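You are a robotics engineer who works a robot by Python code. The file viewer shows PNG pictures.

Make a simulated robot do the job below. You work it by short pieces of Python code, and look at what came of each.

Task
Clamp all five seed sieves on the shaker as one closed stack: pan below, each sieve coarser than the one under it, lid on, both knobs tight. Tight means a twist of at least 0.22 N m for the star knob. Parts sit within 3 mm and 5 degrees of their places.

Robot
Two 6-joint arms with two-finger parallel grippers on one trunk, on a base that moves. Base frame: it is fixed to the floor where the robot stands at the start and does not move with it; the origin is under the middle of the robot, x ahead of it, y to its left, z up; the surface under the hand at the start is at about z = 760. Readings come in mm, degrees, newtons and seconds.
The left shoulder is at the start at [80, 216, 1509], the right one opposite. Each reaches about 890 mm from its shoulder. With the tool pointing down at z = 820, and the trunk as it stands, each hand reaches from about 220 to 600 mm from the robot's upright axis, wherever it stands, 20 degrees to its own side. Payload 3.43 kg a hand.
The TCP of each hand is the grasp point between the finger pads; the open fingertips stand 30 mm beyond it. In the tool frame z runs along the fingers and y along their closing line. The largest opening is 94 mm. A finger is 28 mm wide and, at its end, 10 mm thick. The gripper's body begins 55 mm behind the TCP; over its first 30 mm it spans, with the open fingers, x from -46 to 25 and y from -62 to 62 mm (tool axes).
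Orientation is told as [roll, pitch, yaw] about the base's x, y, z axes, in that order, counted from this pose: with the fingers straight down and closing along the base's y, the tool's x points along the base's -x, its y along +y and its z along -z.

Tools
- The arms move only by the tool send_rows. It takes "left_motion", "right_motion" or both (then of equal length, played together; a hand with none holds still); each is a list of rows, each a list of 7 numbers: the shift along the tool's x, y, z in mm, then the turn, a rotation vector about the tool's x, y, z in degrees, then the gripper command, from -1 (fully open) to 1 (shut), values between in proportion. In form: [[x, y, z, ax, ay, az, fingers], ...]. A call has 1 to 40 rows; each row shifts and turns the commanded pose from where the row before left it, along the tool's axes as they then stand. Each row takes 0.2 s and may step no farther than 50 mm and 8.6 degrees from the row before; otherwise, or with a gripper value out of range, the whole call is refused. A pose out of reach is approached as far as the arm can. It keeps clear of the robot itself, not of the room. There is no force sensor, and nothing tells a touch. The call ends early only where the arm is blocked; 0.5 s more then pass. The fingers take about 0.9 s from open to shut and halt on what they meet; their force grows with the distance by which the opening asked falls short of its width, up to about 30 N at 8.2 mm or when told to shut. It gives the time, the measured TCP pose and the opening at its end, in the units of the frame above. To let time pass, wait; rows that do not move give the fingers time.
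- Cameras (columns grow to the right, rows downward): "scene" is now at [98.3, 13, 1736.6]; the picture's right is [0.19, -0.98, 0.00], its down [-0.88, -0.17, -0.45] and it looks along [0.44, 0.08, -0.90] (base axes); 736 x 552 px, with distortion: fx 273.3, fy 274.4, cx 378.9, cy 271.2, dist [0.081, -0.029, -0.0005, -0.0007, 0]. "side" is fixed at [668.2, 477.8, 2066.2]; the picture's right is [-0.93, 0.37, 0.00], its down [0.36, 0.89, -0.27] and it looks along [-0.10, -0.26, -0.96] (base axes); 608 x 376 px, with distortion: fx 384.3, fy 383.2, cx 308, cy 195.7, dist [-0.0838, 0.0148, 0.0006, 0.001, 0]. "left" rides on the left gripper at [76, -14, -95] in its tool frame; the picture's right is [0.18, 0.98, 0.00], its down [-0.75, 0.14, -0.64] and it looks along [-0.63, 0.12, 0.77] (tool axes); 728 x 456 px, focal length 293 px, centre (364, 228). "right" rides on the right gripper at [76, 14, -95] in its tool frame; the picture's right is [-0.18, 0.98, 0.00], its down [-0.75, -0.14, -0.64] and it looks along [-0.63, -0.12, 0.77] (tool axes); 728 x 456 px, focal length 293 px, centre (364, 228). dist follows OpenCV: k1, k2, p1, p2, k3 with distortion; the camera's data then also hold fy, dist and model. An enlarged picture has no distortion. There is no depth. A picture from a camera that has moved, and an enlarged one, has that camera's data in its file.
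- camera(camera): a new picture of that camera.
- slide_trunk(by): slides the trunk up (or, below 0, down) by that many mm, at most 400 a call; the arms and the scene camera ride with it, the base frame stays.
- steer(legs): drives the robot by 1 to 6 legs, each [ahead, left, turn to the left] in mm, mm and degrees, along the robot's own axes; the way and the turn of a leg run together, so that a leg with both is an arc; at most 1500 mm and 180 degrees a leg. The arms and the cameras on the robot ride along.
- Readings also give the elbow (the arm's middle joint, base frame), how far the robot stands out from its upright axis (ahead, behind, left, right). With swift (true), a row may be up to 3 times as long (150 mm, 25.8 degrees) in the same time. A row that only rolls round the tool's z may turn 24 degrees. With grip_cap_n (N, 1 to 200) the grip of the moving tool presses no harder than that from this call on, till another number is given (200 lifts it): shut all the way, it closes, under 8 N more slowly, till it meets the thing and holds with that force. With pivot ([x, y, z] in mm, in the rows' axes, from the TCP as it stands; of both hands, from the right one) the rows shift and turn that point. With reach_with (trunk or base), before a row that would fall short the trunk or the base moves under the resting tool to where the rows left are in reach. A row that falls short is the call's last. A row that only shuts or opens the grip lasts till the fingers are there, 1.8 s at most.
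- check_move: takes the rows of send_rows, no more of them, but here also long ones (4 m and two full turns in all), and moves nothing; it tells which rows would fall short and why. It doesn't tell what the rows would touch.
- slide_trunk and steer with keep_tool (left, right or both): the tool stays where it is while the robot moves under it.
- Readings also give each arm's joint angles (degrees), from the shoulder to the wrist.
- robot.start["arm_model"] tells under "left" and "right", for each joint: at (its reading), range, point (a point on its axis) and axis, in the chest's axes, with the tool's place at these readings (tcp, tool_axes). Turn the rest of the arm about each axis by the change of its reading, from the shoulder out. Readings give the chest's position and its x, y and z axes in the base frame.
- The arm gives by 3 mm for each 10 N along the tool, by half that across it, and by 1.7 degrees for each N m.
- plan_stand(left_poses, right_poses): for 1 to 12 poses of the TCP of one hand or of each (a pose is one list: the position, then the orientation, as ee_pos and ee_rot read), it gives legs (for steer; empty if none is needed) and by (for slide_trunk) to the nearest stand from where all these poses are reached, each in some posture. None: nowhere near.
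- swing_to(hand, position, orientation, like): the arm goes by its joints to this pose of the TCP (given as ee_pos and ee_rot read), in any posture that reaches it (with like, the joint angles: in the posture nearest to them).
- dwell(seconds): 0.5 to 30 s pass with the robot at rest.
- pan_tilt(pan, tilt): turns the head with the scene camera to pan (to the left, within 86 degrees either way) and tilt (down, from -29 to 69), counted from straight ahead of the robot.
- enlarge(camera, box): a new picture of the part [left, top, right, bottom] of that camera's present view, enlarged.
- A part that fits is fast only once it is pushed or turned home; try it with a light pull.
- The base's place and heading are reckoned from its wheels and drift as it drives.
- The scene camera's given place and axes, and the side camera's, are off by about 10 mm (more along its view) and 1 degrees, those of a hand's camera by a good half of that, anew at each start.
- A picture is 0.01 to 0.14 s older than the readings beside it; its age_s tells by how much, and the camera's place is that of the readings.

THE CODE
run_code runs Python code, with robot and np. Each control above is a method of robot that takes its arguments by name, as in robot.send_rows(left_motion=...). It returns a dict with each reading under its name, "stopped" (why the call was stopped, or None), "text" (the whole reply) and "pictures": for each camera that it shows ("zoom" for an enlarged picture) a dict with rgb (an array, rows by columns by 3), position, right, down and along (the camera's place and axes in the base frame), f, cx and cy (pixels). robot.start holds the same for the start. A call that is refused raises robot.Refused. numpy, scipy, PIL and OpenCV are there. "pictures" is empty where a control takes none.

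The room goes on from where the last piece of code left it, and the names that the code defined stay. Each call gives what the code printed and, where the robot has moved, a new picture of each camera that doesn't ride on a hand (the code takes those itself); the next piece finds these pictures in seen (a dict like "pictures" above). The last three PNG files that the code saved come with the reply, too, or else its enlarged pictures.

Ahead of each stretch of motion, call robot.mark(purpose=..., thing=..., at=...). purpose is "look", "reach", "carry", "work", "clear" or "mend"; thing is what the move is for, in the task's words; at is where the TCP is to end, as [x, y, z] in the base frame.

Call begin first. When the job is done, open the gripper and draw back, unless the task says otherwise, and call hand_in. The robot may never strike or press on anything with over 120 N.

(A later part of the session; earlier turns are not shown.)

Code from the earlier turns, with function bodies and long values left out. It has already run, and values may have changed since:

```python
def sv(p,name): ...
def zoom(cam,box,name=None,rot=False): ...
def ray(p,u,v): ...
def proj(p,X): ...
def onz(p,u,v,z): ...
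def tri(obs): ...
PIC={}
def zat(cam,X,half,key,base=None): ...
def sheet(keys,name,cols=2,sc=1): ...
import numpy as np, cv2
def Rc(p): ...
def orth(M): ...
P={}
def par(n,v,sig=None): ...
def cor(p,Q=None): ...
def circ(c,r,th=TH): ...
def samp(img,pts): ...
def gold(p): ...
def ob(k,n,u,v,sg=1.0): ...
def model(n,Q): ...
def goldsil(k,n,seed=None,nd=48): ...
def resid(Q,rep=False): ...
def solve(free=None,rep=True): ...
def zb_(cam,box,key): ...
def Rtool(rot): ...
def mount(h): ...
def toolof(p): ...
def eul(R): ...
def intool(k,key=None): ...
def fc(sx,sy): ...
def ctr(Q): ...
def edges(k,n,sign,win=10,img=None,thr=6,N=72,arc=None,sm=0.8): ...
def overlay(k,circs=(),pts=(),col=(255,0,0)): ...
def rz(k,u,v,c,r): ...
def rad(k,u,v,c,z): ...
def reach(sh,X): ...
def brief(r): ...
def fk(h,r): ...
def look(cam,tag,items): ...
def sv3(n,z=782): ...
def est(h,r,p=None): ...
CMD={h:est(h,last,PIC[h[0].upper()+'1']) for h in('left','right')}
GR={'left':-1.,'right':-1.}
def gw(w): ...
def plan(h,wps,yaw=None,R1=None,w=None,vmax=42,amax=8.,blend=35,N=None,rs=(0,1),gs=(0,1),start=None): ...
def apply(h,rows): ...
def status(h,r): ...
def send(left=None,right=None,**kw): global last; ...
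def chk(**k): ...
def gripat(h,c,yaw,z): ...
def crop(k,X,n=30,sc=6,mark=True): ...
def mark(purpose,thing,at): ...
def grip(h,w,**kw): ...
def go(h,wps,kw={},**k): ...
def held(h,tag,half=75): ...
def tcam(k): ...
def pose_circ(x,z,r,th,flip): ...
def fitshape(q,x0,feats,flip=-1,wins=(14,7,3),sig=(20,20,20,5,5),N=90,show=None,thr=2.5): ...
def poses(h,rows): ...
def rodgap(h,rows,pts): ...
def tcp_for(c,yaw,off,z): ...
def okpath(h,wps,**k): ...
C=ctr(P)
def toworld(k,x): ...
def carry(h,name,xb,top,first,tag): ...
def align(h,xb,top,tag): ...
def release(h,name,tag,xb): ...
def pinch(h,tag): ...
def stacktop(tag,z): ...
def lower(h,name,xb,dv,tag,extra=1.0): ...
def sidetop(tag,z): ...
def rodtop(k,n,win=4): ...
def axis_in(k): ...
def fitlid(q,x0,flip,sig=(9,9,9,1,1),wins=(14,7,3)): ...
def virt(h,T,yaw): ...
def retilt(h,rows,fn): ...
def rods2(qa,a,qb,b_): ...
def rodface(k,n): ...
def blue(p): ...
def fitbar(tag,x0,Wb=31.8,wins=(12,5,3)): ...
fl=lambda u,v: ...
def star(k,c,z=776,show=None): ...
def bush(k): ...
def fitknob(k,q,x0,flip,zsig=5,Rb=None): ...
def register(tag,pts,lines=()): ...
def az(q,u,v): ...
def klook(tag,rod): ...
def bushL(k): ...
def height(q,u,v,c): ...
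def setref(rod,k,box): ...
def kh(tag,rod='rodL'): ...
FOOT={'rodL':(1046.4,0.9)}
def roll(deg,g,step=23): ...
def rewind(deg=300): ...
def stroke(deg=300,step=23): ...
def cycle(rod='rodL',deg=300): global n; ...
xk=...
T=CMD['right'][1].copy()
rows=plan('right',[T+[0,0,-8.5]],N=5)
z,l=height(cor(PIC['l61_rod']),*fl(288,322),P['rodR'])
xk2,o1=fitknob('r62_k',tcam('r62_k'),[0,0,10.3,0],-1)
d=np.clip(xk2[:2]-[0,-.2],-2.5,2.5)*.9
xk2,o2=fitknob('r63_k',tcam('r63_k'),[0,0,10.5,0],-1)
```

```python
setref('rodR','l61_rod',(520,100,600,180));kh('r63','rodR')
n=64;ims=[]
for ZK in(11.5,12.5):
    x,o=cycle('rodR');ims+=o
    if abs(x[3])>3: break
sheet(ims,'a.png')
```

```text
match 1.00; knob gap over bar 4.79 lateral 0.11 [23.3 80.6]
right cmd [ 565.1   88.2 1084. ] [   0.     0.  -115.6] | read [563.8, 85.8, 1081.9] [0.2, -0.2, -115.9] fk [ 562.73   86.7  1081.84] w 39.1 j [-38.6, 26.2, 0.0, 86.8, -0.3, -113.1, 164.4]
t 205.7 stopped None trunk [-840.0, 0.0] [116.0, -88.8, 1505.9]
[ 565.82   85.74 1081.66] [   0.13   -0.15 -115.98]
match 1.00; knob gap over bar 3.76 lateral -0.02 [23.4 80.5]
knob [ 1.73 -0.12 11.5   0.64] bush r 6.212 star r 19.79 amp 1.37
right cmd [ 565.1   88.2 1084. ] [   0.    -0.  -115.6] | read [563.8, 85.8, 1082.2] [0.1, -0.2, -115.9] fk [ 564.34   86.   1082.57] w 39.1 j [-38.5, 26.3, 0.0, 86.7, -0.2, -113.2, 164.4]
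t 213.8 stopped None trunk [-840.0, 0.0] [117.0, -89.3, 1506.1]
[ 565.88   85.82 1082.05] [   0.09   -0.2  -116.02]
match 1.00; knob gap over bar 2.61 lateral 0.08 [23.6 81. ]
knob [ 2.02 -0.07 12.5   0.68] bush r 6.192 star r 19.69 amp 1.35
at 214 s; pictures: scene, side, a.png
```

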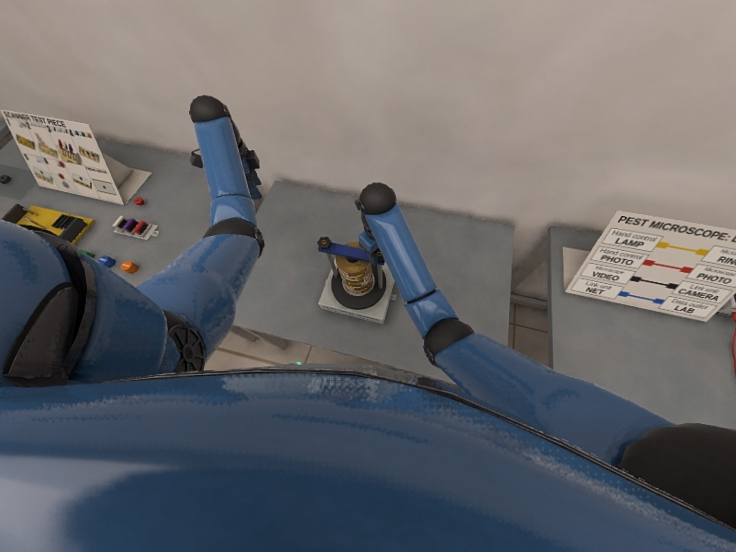

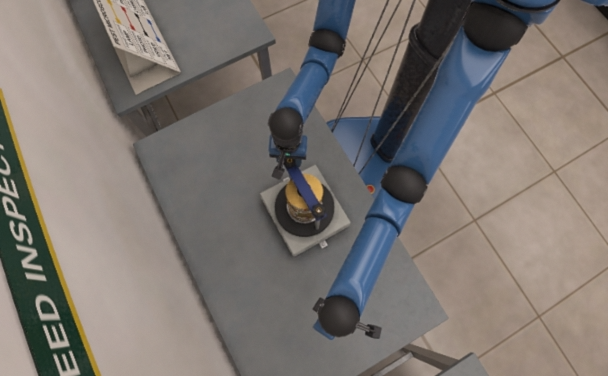

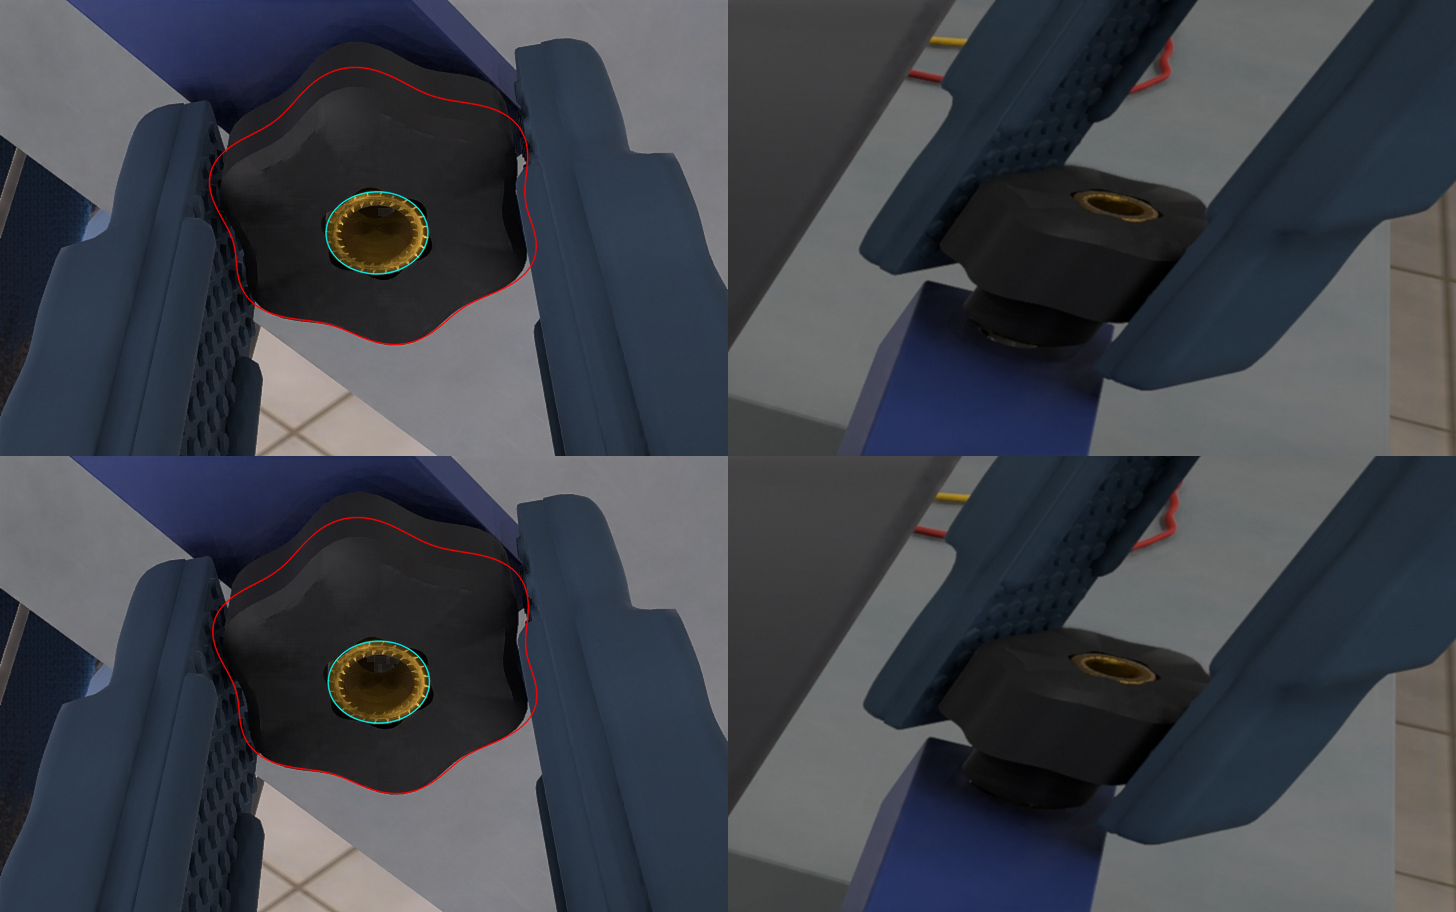

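```python
rewind()
klook('r66','rodR');xk2,o1=fitknob('r66_k',tcam('r66_k'),[0,0,13.3,0],-1)
d=np.clip(xk2[:2]-[0,-.2],-2.5,2.5)*.9;print(d)
send(right=([[float(d[0]),float(d[1]),0,0,0,0,gw(50)]] if np.linalg.norm(d)>1 else [])+[[0.]*6+[1.]]+roll(280,1))
klook('r67','rodR');kh('r67','rodR');xk2,o2=fitknob('r67_k',tcam('r67_k'),[0,0,13.5,0],-1)
sheet([o1,o2,PIC['l67_rod']['rgb'][::-1,::-1]],'a.png')
```

```text
right cmd [ 565.1   88.2 1084. ] [   0.     0.  -175.6] | read [564.0, 87.0, 1081.7] [-0.1, 0.1, -175.6] fk [ 564.58   87.35 1082.63] w 49.8 j [-38.5, 26.2, 0.0, 86.8, 0.0, -112.8, -135.9]
t 218.2 stopped None trunk [-840.0, 0.0] [116.9, -89.0, 1506.4]
[ 563.32   87.23 1081.87] [  -0.14    0.05 -175.65]
knob [ 0.47 -0.78 13.3   1.07] bush r 6.248 star r 19.87 amp 1.37
[ 0.42 -0.52]
right cmd [ 565.1   88.2 1084. ] [  0.    0.  -95.6] | read [565.0, 89.4, 1080.2] [0.0, 0.3, -94.5] fk [ 565.39   88.95 1082.32] w 33.8 j [-38.5, 26.4, 0.0, 86.5, 0.2, -112.7, 143.1]
t 222.0 stopped None trunk [-840.0, 0.0] [117.8, -88.6, 1506.4]
[ 565.88   89.47 1082.21] [ -0.05   0.23 -94.61]
match 0.98; knob gap over bar 3.62 lateral 0.43 [24.5 82.7]
knob [-1.69 -0.29 13.5  28.55] bush r 6.343 star r 20.09 amp 1.28
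at 222 s; pictures: scene, side, a.png
```

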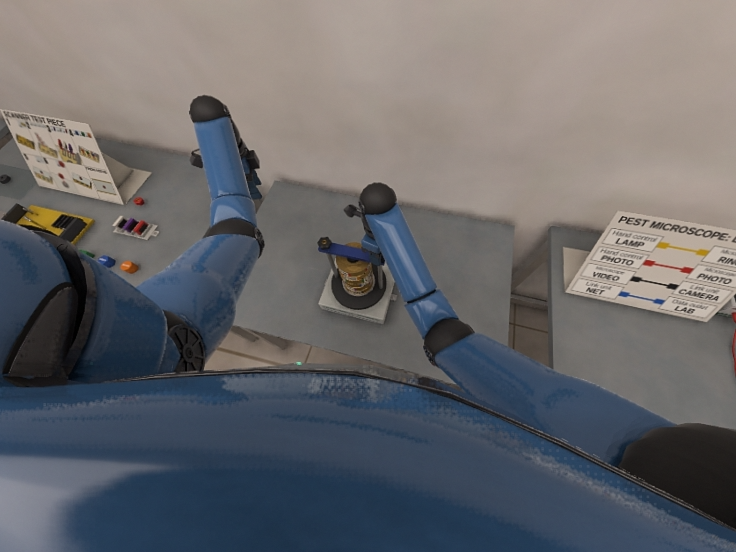

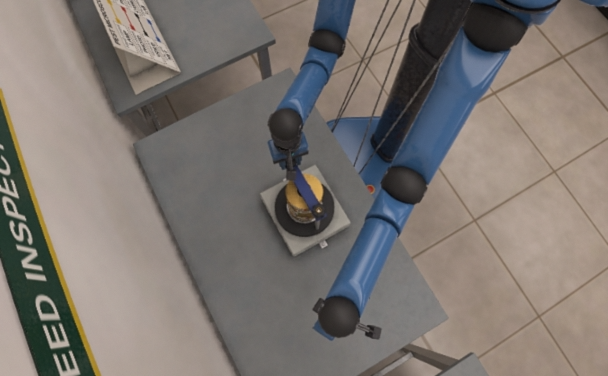

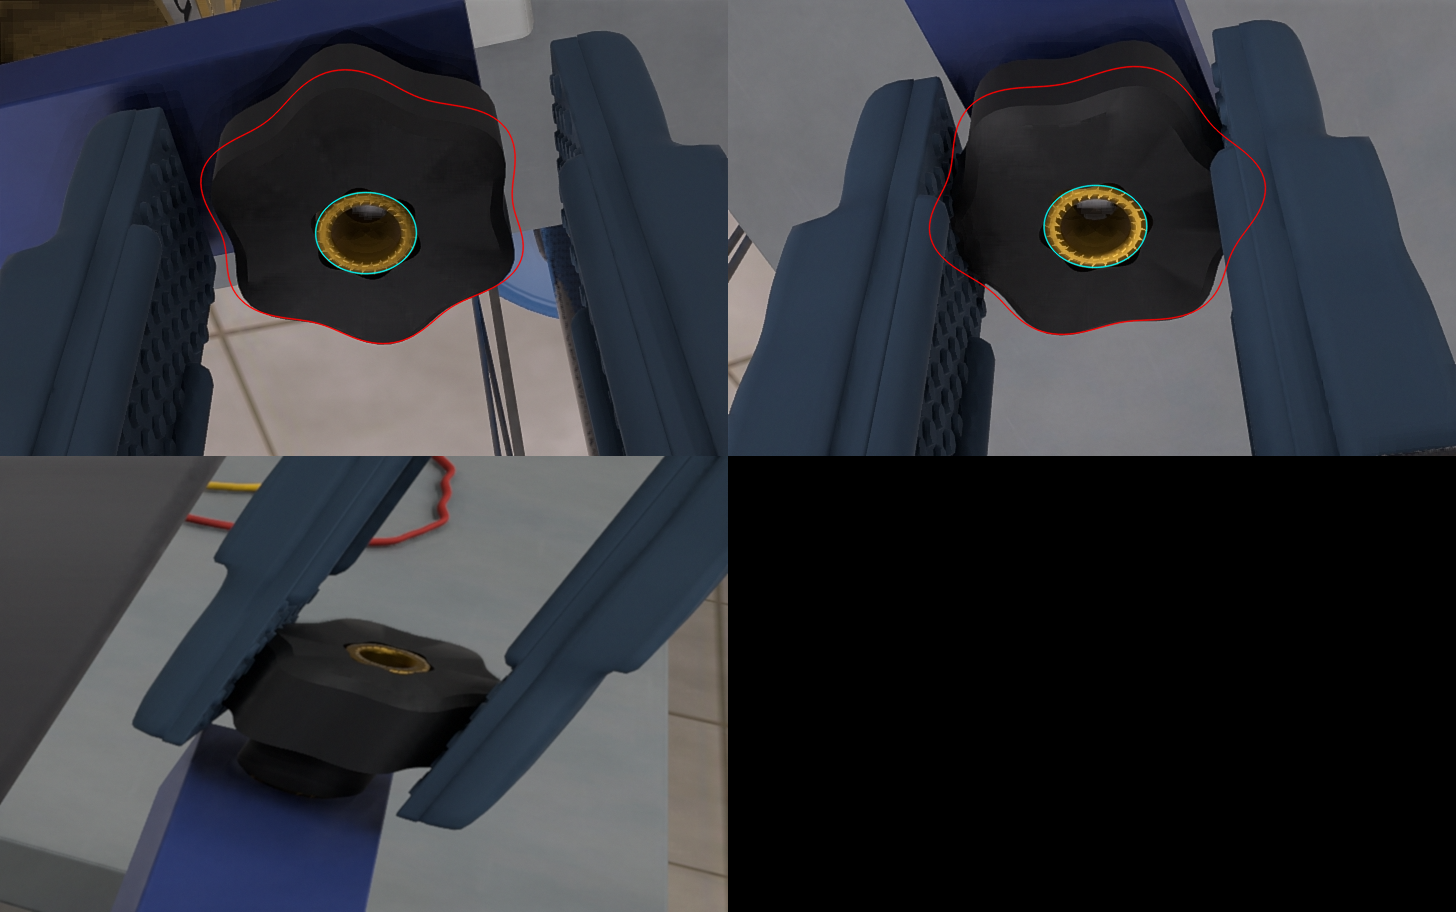

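```python
np.set_printoptions(precision=1)
T=CMD['right'][1].copy();R=CMD['right'][0];X=np.array([690,-130,1065.])
GR0=GR['right'];GR['right']=gw(56)
up=plan('right',[T+[0,0,18.5]],N=2)
rows=up+plan('right',[[640,20,1100],X],yaw=-40,w=94,blend=50,vmax=40,rs=(.25,1),gs=(.3,.9),start=(R,T+[0,0,18.5]))
GR['right']=GR0
rows=[[0.]*6+[gw(56)]]+rows
t=robot.check_move(right_motion=rows)['text'];print(t,len(rows))
if 'short' not in t:
    mark('clear','star knob',X);grip('right',56)
    klook('r68','rodR');x,o=fitknob('r68_k',tcam('r68_k'),[0,0,13.5,0],-1)
    rows=rows[1:];send(right=rows,left=[[0.]*6+[float(g)] for g in np.linspace(GR['left'],-1,len(rows))])
    look('left','l69',dict(rod=(P['rodL']+[0,0,3],24),rodR=(P['rodR']+[0,0,3],24),stack=(np.r_[C,950],120)));look('scene','c69',dict(shk=([556,170,960],110)));look('side','s69',dict(shk=([556,170,980],100)))
    look('right','r69',dict(stack=(np.r_[C,950],120)))
    sheet(['c69_shk','s69_shk',PIC['l69_stack']['rgb'][::-1,::-1],PIC['r69']['rgb'][::-1,::-1]],'a.png')
    sheet([PIC['l69_rod']['rgb'][::-1,::-1],PIC['l56_rod']['rgb'][::-1,::-1],PIC['l69_rodR']['rgb'][::-1,::-1],o],'b.png')
```

```text
every row is in reach 14
right cmd [ 565.1   88.2 1084. ] [  0.    0.  -95.6] | read [563.6, 86.3, 1080.4] [-0.1, 0.1, -95.7] fk [ 563.9   86.9 1080.6] w 55.8 j [-38.5, 26.2, 0.0, 86.6, 0.1, -112.8, 144.2]
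t 223.1 stopped None trunk [-840.0, 0.0] [116.9, -89.2, 1505.6]
[ 564.9   88.1 1080. ] [ -0.    0.1 -95.8]
knob [-0.31  0.87 13.5  27.65] bush r 6.324 star r 19.74 amp 1.47
left cmd [ 620.  510. 1124.] [  0.   0. -55.] | read [620.6, 510.5, 1121.8] [0.2, 0.0, -55.2] fk [ 620.4  509.8 1122.4] w 93.7 j [28.9, 44.2, 0.0, 62.5, 0.0, -106.6, -94.1]
right cmd [ 690. -130. 1065.] [ -0.   0. -40.] | read [687.5, -131.2, 1061.5] [0.0, -0.2, -40.0] fk [ 689.2 -131.5 1062.2] w 93.8 j [-9.0, 22.6, 0.0, 88.9, -0.1, -111.4, 59.1]
t 226.2 stopped None trunk [-840.0, 0.0] [116.7, -89.5, 1505.6]
at 226 s; pictures: scene, side, a.png, b.png
```

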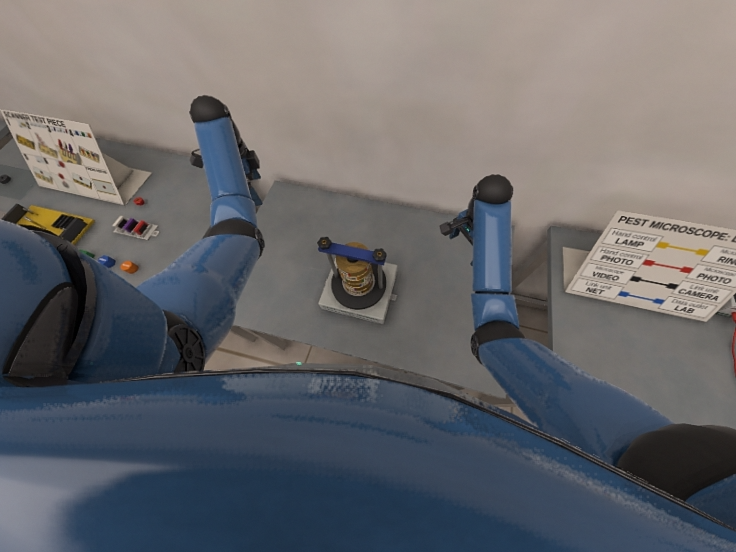

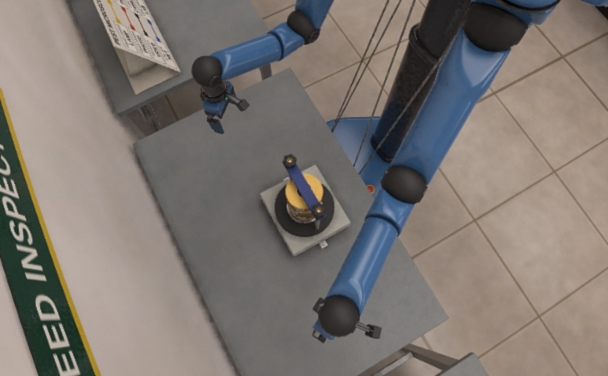

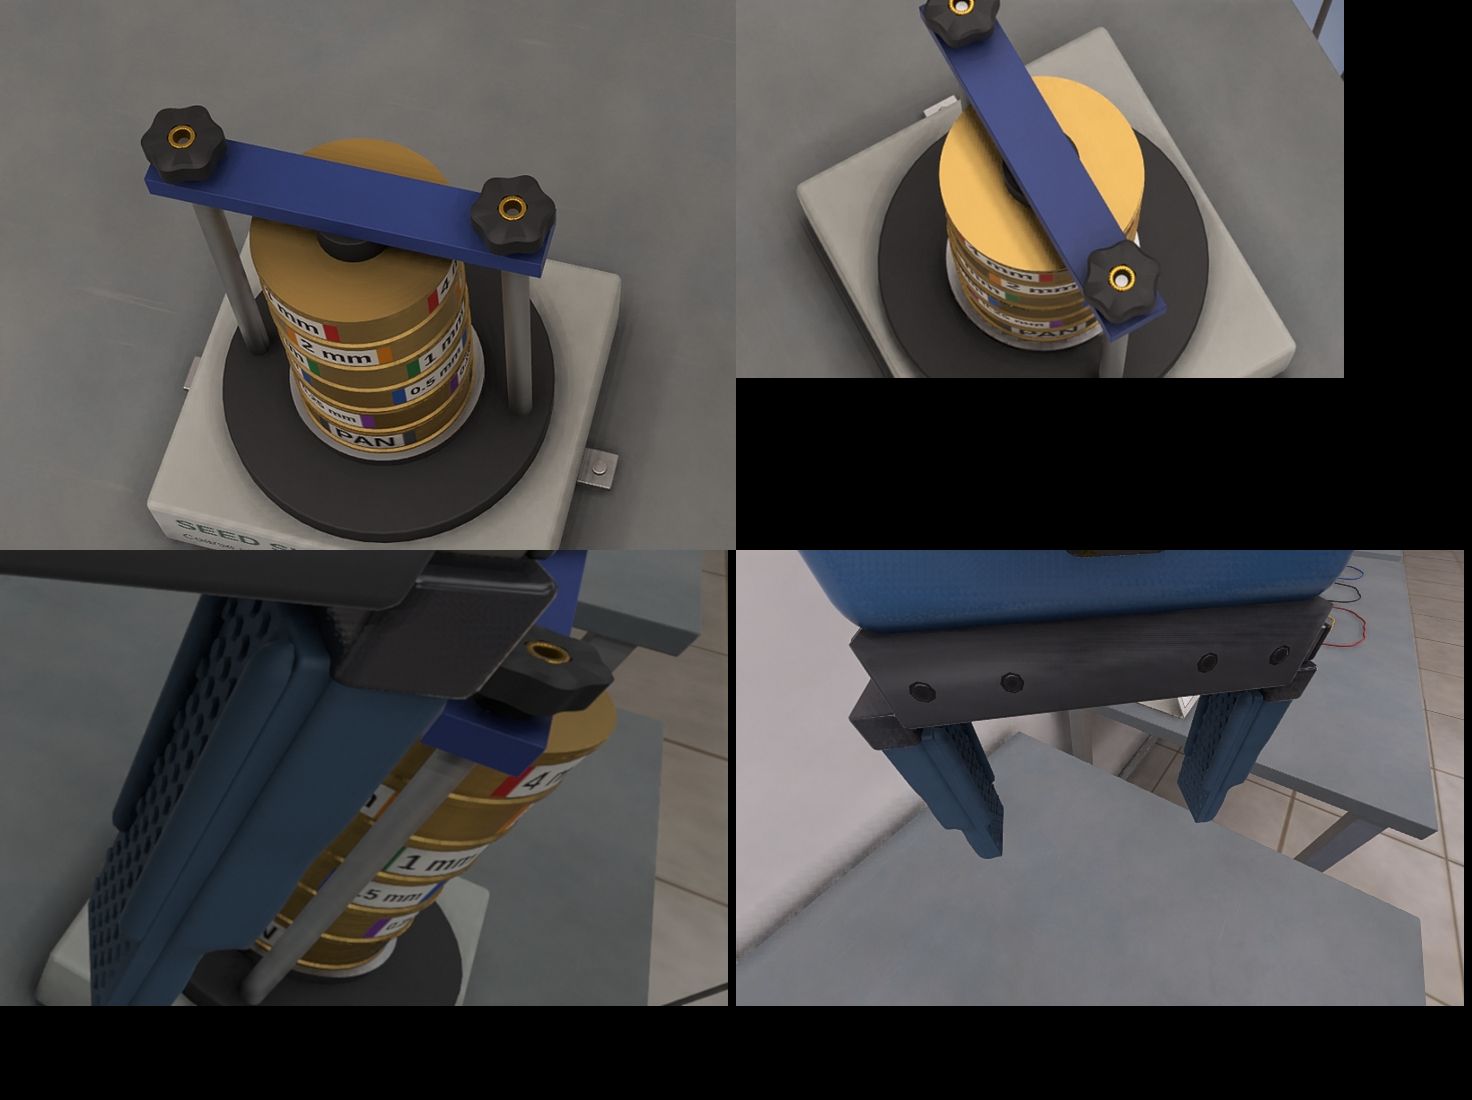

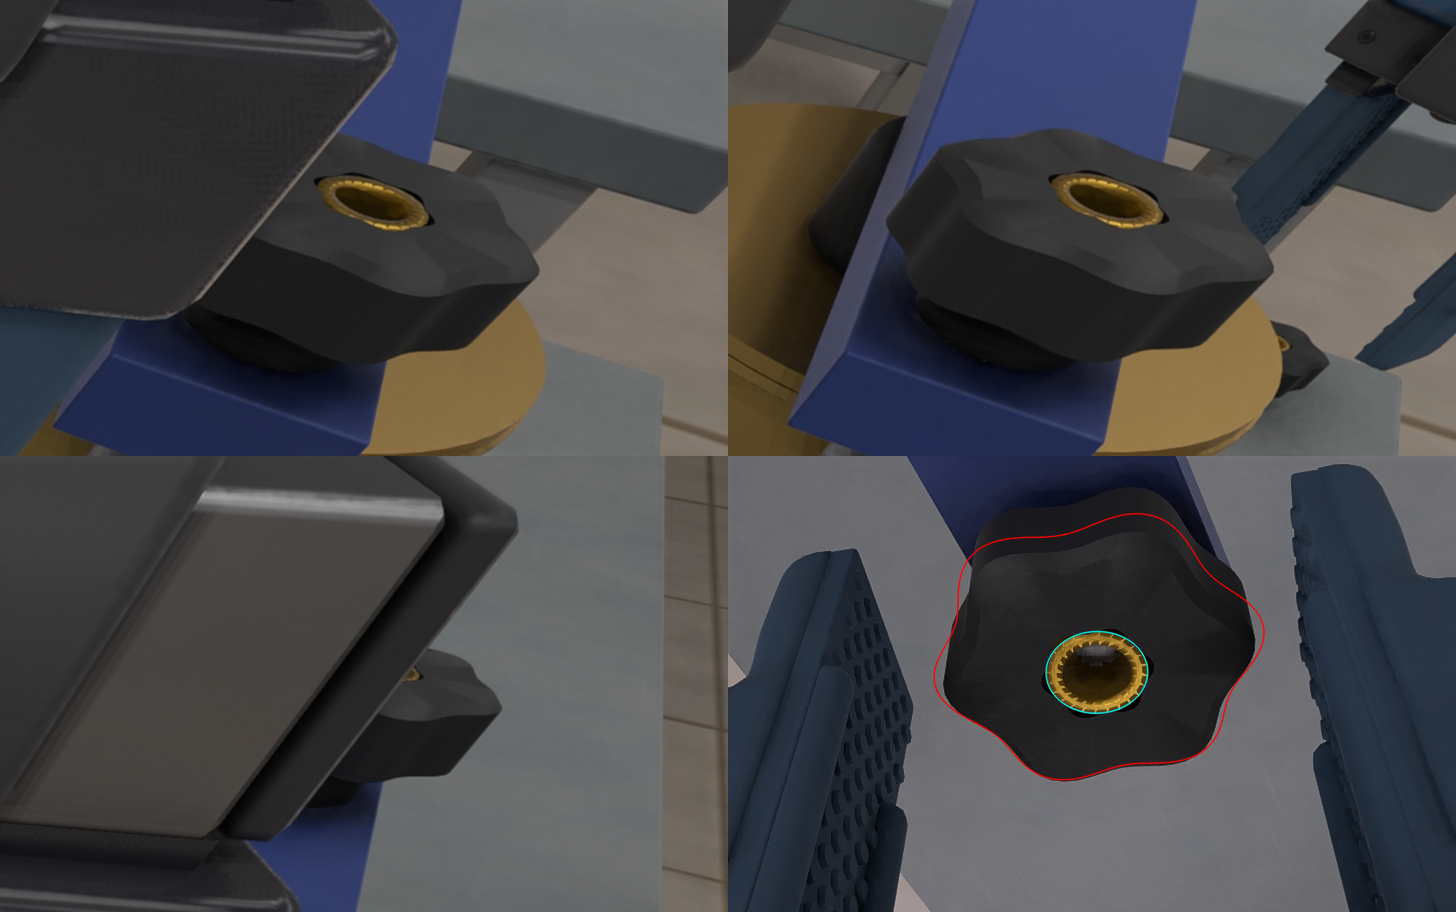

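```python
np.set_printoptions(precision=1)
look('scene','c70',dict(shk=([556,170,920],60)))
for k in('c70_shk',):
    q=cor(PIC[k]);ax=axis_in(k);im=q['rgb'].copy()
    for i,nm in enumerate(['pan','0.25','0.5','1','2','4']):
        z=840.8+28.35*i+1.0
        x,o=fitshape(q,np.r_[ax,z,0,0],[(0,52.8,'near',-1)],flip=1,wins=(5,3),sig=(3,3,.01,.01,.01),thr=4);print(nm,'off axis',x[:2]-ax)
        m=(o!=q['rgb']).any(2)&(o[...,0]<50);im[m]=o[m]
    sheet([q['rgb'],im],'a.png')
```

```text
fit [556.58 169.39 840.8    0.     0.  ] n 30 mad 0.03 [(0, 58.05, 0.0)]
fit [556.19 169.67 841.8    0.    -0.  ] n 29 mad 0.08 [(0, 52.8, 0.0)]
pan off axis [-0.4  0.3]
fit [556.73 169.93 870.15  -0.     0.  ] n 29 mad 0.10 [(0, 52.8, 0.0)]
0.25 off axis [0.2 0.5]
fit [557.4 170.1 898.5  -0.    0. ] n 29 mad 0.09 [(0, 52.8, 0.0)]
0.5 off axis [0.8 0.7]
fit [556.43 170.36 926.85  -0.    -0.  ] n 24 mad 0.04 [(0, 52.8, 0.0)]
1 off axis [-0.2  1. ]
fit [556.01 170.69 955.2   -0.    -0.  ] n 29 mad 0.07 [(0, 52.8, -0.0)]
2 off axis [-0.6  1.3]
fit [555.68 170.69 983.55  -0.    -0.  ] n 28 mad 0.05 [(0, 52.8, -0.0)]
4 off axis [-0.9  1.3]
at 226 s; pictures: a.png
```

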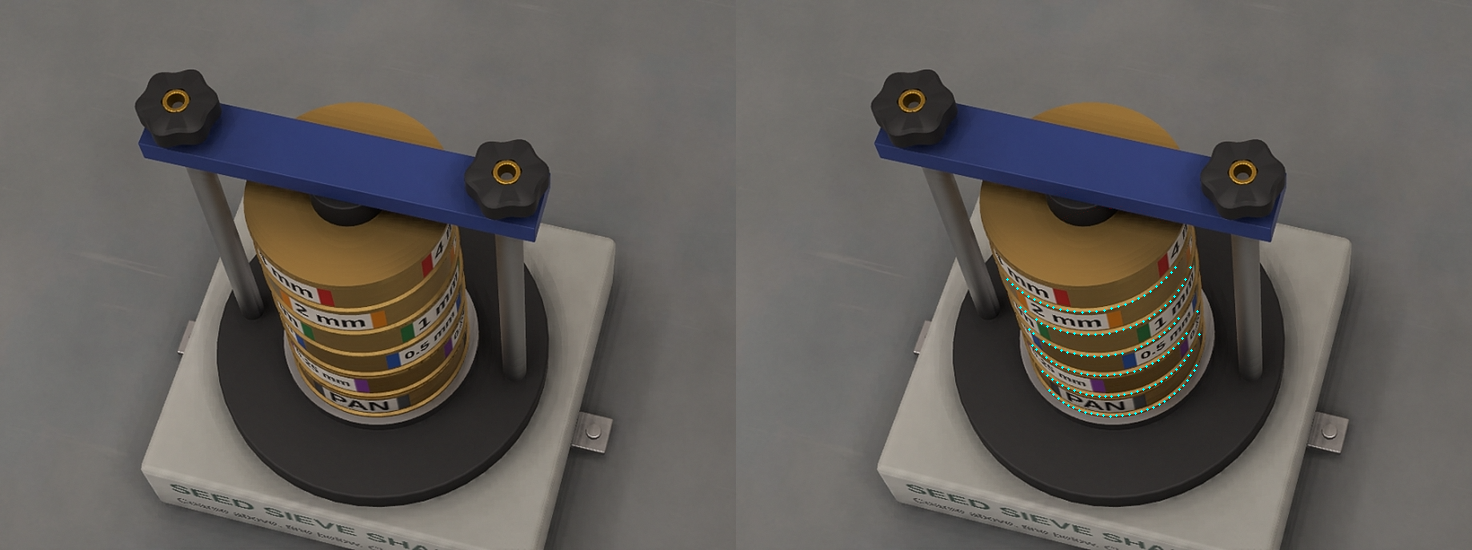

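Request:
hand_in()

```text
Handed in.
```

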